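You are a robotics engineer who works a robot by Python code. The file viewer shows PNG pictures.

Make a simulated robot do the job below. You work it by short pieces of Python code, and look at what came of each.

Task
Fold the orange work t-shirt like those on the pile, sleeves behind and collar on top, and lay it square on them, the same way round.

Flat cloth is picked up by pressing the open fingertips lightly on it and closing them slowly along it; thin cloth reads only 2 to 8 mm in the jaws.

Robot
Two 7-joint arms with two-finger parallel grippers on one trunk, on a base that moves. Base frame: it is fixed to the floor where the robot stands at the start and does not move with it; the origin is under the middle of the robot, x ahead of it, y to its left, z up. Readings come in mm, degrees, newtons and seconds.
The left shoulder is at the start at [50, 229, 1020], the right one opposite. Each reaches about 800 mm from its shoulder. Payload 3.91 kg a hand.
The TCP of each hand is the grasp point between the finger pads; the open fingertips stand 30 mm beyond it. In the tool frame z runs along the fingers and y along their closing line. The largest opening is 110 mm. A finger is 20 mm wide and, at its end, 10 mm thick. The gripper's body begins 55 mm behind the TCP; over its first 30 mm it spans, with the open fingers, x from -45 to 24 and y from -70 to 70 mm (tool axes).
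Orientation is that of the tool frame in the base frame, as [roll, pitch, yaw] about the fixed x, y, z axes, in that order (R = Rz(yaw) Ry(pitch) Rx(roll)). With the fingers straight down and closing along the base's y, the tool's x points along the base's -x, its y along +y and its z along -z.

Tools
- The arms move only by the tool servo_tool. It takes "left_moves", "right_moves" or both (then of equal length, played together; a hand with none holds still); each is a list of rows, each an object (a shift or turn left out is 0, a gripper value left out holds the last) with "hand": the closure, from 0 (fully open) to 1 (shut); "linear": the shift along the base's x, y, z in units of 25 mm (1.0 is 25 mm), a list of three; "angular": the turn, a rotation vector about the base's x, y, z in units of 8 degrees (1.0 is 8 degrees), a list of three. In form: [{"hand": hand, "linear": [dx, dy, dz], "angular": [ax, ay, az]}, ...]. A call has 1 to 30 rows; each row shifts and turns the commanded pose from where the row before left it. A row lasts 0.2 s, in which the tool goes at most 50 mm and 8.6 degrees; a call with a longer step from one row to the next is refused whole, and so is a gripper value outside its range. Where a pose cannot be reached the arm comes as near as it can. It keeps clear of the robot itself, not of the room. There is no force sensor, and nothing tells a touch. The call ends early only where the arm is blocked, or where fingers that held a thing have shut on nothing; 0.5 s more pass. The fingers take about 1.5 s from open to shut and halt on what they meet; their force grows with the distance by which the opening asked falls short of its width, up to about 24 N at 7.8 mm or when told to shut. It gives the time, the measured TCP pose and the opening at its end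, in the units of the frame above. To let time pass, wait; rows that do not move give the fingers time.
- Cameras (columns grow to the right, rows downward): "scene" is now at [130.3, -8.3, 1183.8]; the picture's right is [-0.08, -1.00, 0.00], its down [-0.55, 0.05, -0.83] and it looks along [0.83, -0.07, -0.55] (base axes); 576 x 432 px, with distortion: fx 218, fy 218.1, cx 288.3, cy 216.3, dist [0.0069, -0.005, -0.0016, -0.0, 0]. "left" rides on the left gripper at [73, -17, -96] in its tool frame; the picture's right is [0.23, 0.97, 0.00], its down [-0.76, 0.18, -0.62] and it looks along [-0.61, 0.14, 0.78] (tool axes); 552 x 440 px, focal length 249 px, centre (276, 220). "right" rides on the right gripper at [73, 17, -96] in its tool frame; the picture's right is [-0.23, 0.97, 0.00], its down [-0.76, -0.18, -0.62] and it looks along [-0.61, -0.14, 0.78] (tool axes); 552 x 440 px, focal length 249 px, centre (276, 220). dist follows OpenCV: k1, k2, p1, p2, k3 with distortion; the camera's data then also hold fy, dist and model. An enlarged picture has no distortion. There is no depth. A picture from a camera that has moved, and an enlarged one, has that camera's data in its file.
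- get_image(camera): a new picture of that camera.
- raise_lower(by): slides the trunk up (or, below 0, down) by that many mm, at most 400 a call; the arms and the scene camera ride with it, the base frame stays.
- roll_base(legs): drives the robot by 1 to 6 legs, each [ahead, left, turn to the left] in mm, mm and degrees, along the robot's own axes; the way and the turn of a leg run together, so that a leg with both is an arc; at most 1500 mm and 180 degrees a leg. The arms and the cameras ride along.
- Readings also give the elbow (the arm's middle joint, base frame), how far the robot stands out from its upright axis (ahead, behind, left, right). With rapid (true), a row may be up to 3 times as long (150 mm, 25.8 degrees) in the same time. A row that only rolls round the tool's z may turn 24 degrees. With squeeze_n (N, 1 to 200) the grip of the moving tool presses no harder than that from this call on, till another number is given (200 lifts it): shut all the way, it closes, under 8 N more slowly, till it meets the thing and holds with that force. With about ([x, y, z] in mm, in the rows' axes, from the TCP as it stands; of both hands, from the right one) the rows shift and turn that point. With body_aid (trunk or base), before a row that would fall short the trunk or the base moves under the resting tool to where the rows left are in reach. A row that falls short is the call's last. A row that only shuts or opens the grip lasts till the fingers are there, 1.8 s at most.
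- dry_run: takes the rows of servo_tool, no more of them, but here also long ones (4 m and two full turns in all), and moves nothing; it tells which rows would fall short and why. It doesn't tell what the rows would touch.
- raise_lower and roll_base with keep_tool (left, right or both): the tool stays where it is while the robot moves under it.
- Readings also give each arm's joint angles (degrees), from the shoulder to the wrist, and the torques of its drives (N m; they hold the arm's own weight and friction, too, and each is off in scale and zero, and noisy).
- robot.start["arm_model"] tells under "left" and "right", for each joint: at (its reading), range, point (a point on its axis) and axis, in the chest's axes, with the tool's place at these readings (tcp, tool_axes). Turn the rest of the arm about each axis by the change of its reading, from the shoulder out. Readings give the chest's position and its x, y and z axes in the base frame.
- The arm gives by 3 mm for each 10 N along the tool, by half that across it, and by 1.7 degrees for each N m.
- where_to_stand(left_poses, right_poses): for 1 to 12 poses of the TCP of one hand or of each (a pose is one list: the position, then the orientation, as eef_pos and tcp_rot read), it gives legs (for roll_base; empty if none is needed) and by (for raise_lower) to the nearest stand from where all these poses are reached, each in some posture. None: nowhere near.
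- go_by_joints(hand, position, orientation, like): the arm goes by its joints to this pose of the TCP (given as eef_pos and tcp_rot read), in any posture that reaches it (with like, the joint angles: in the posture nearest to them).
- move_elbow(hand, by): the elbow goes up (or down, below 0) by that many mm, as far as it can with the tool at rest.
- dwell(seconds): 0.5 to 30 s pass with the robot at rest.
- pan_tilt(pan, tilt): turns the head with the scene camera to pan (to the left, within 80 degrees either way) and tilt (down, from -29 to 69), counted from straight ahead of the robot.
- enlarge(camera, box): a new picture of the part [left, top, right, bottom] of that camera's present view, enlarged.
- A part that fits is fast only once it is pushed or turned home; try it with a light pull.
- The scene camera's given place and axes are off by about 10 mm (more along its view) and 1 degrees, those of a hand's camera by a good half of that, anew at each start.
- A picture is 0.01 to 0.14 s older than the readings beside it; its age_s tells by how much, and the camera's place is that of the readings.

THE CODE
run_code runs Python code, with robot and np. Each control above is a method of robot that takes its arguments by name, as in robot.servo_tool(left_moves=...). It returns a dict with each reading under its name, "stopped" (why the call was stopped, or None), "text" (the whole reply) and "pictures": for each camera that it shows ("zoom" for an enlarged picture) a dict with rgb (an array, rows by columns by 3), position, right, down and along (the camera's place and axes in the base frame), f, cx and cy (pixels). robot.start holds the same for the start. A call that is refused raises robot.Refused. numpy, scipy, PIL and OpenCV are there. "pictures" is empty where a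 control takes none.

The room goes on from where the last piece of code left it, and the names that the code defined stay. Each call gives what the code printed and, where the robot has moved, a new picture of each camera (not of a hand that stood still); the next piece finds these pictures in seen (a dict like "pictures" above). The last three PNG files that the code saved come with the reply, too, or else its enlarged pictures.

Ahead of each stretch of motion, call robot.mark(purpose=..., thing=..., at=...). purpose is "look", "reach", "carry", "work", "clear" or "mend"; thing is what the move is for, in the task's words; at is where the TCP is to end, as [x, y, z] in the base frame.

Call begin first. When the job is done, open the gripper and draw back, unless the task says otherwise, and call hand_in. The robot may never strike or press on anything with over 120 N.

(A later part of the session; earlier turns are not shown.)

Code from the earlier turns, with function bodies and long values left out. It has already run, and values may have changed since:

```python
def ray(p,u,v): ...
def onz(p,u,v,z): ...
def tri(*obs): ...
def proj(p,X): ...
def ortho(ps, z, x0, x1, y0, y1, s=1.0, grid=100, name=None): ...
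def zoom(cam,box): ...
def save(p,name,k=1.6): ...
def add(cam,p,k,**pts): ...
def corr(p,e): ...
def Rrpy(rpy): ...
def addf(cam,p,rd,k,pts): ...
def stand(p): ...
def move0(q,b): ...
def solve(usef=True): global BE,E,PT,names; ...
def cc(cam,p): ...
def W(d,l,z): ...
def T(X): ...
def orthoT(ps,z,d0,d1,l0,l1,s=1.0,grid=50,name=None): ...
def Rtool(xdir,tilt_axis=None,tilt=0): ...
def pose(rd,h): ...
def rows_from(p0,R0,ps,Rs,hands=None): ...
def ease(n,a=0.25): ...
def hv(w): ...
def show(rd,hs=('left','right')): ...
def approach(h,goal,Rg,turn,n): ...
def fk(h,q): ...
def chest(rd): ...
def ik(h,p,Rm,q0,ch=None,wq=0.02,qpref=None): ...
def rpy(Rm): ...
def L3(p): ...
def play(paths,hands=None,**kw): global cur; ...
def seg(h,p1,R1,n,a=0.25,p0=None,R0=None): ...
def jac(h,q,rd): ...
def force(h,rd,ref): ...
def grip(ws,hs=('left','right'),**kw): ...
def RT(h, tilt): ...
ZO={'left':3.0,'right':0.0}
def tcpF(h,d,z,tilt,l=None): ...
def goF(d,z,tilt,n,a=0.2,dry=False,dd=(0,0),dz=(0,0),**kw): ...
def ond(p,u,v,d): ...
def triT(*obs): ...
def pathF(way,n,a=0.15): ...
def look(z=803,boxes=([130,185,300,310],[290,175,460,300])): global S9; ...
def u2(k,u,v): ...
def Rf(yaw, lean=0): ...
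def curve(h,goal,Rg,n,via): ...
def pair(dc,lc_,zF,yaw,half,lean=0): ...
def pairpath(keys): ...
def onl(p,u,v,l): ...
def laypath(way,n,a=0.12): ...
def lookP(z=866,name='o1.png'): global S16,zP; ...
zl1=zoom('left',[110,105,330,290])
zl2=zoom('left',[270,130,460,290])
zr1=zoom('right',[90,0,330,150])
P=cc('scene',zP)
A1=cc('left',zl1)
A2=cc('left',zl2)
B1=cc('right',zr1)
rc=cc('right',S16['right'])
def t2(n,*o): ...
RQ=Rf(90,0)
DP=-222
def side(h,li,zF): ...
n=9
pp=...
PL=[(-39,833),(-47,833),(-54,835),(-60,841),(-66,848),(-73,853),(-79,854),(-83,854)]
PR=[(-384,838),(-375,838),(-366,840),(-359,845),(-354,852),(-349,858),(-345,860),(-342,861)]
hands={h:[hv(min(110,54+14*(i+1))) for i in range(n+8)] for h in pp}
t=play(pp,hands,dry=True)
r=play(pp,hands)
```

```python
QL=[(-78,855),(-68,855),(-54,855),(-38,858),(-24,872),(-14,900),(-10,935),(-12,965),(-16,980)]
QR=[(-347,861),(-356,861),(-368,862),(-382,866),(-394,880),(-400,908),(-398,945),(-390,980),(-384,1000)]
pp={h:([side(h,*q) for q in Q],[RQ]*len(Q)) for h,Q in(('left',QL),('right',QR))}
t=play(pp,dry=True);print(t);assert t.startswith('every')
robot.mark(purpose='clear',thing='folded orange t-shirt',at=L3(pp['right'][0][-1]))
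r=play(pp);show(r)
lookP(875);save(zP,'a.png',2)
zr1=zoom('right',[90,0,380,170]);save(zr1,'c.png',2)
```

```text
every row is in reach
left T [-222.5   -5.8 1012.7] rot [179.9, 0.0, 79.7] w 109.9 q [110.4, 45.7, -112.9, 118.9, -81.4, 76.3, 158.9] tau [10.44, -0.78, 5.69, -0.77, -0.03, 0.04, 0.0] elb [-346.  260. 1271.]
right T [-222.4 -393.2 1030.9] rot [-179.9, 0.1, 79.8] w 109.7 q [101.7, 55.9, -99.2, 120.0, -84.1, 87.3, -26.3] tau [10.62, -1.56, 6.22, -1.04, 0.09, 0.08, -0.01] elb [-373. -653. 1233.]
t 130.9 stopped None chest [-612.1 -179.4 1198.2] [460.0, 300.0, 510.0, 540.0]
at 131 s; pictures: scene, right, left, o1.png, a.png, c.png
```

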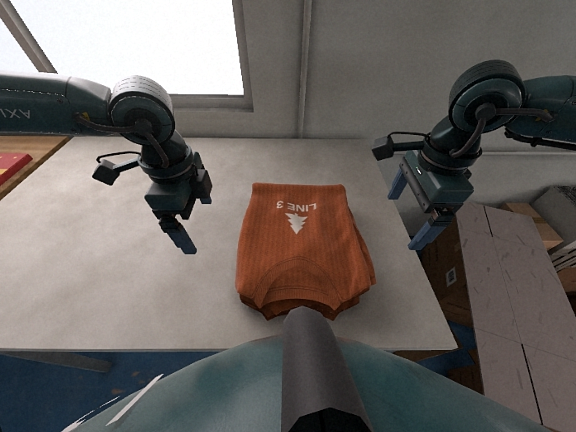

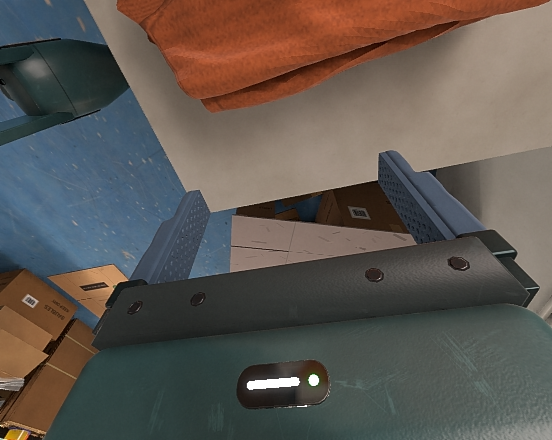

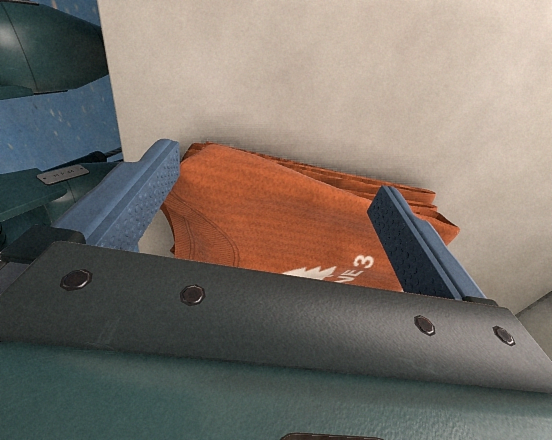

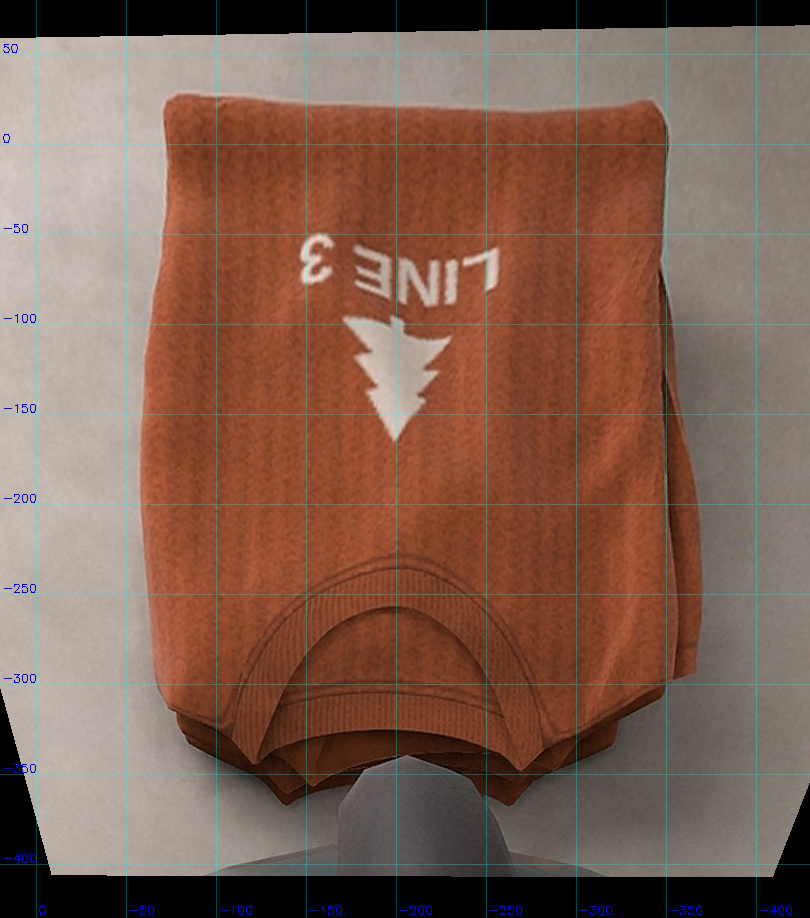

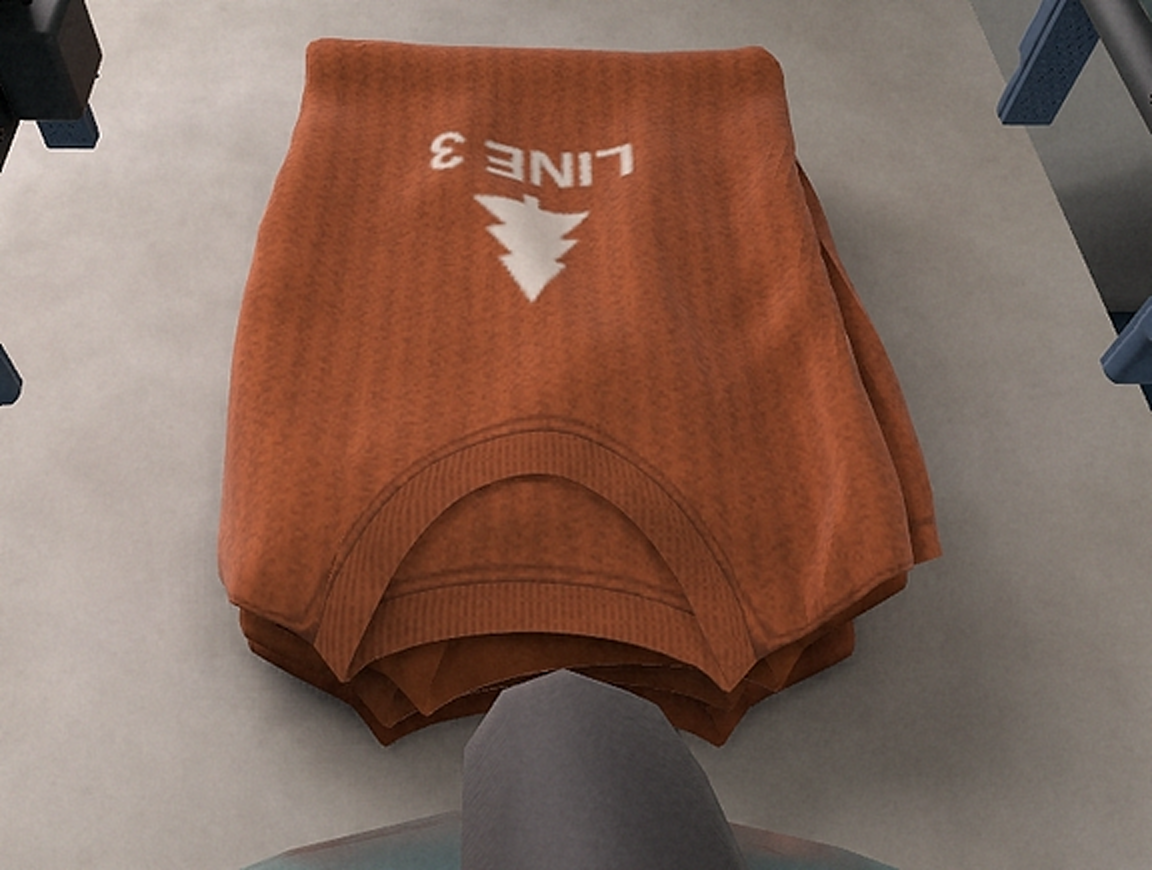

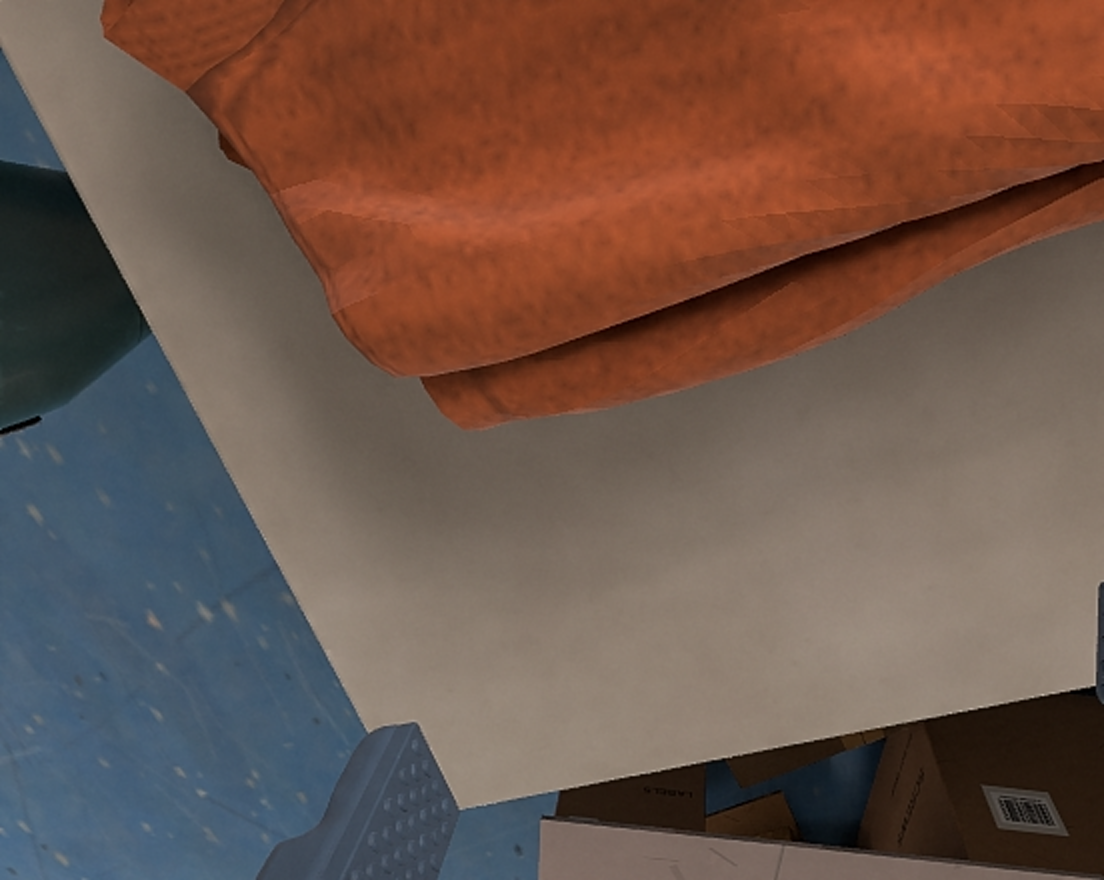

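```python
P=cc('scene',zP);B1=cc('right',zr1);lc=cc('left',S16['left'])
t2('neck right',(P,2,727,694),(B1,2,102,28))
t2('shoulder right',(P,2,910,566),(B1,2,398,376))
t2('hem right',(P,2,941,555),(B1,2,470,430))
t2('tree tip',(P,2,532,302),(lc,1,282,273))
t2('shoulder left',(P,2,222,585),(lc,1,193,144))
t2('fold left',(P,2,312,41),(lc,1,459,229))
print('neck left',T(onz(P,*u2(2,344,683),862)).round())
print('pile top necks',T(onz(P,*u2(2,428,716),837)).round(),T(onz(P,*u2(2,777,692),838)).round(),'bottom',T(onz(P,*u2(2,385,746),798)).round(),T(onz(P,*u2(2,720,746),798)).round())
pp={'left':seg('left',W(-260,50,1110),RQ,7),'right':seg('right',W(-260,-430,1120),RQ,7)}
t=play(pp,dry=True);print(t);assert t.startswith('every')
robot.mark(purpose='clear',thing='folded orange t-shirt',at=L3(pp['right'][0][-1]))
r=play(pp);show(r)
lookP(875);save(zP,'a.png',2)
```

```text
neck right (array([-344.1, -272.5,  858.5]), [0.4, 0.4])
shoulder right (array([-301.3, -349.8,  882.3]), [0.9, 0.9])
hem right (array([-292. , -368.2,  871.7]), [0.7, 0.7])
tree tip (array([-172.3, -198.4,  884.7]), [0.1, 0.1])
shoulder left (array([-299.6,  -60.7,  849.2]), [4.4, 4.4])
fold left (array([ 10.5, -76. , 885.6]), [1.4, 1.4])
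neck left [-341. -120.  862.]
pile top necks [-346. -153.  837.] [-337. -298.  838.] bottom [-347. -133.  798.] [-347. -280.  798.]
every row is in reach
left T [-259.9   50.3 1110.3] rot [179.7, 0.0, 79.7] w 109.9 q [122.6, 59.5, -106.0, 124.6, -70.0, 91.1, 152.6] tau [8.46, -3.21, 5.4, -1.88, 0.08, 0.02, 0.04] elb [-415.  308. 1287.]
right T [-260.4 -429.2 1120.3] rot [179.9, 0.0, 79.7] w 109.7 q [111.3, 64.4, -90.9, 124.0, -72.0, 99.9, -28.6] tau [8.61, -2.75, 5.34, -2.07, 0.08, 0.06, -0.04] elb [-419. -678. 1253.]
t 132.5 stopped None chest [-612.2 -179.4 1198.3] [420.0, 300.0, 550.0, 560.0]
at 133 s; pictures: scene, right, left, o1.png, a.png
```

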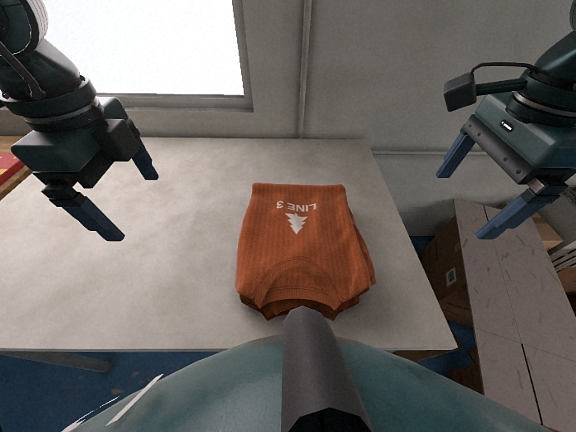

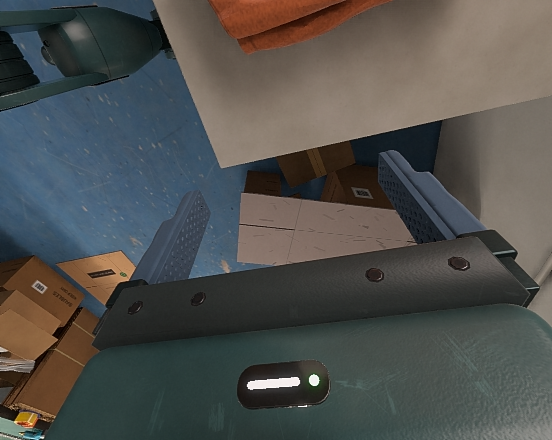

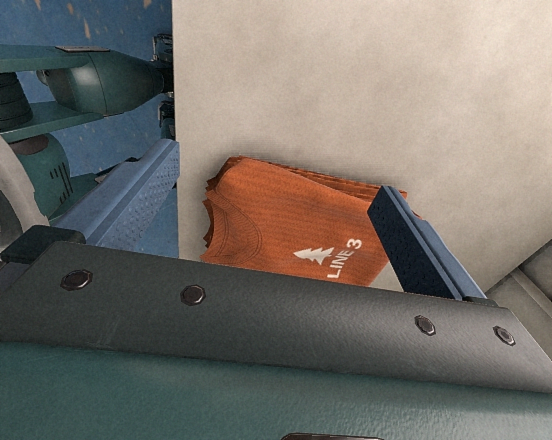

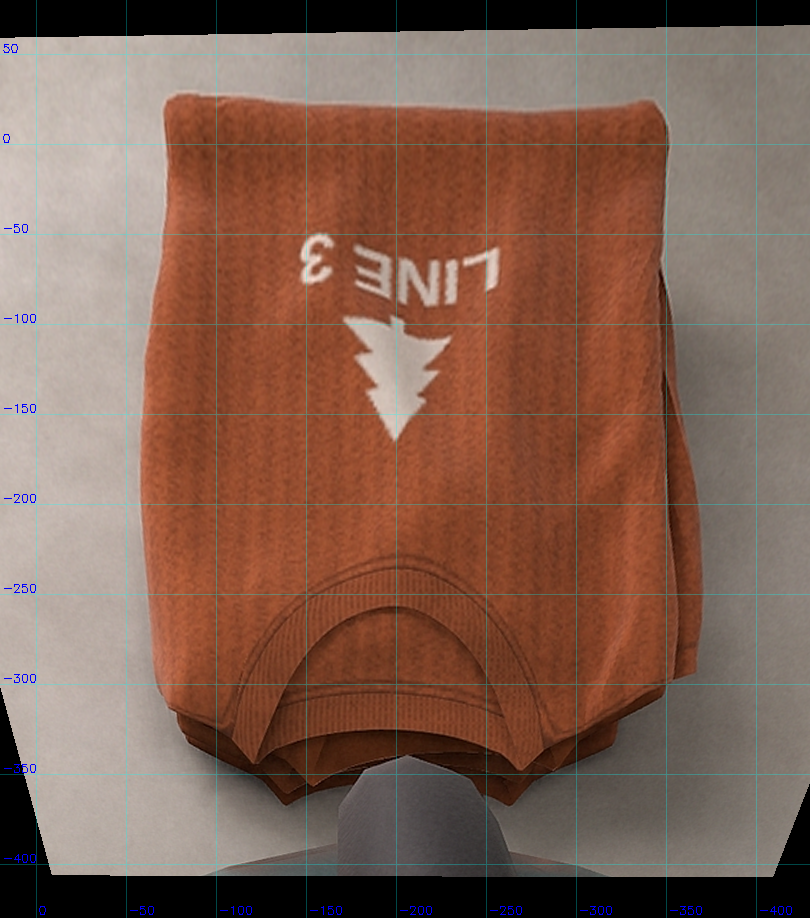

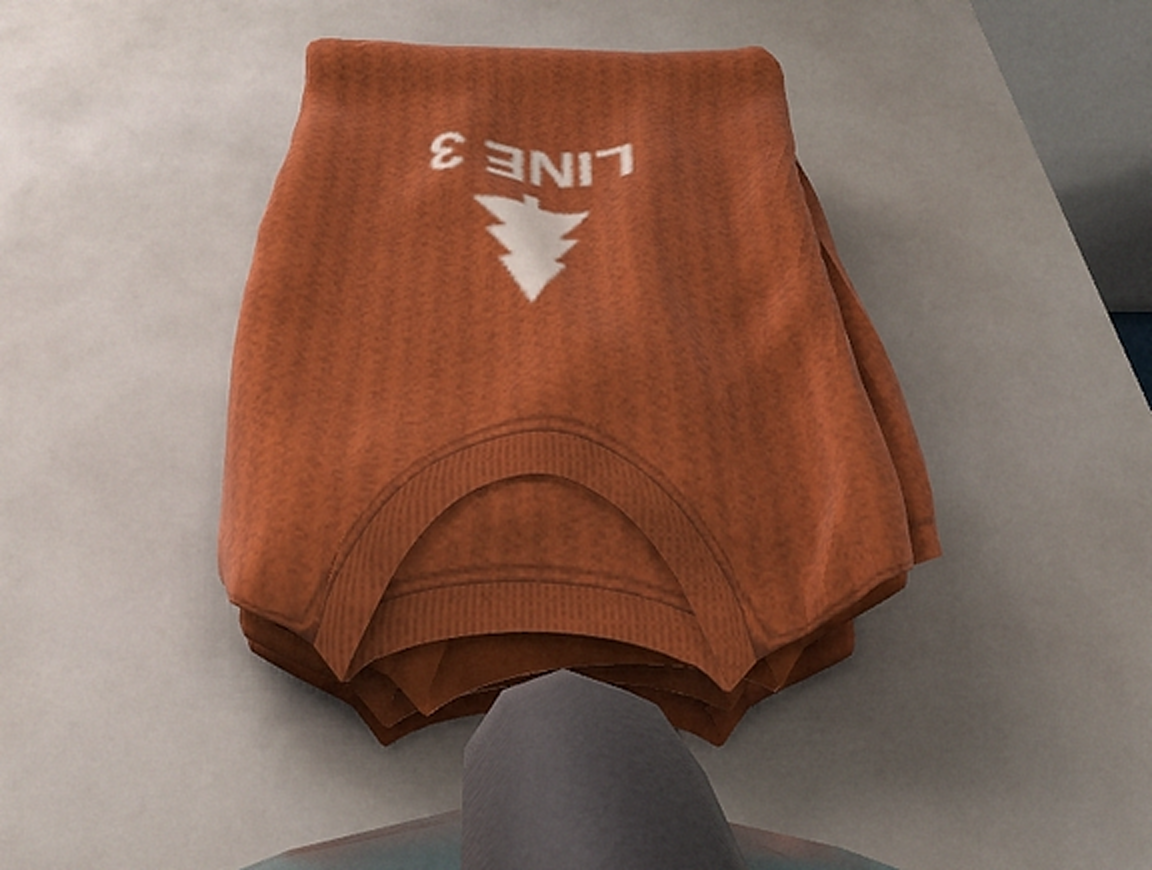

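Request:
hand_in()

```text
Handed in.
```

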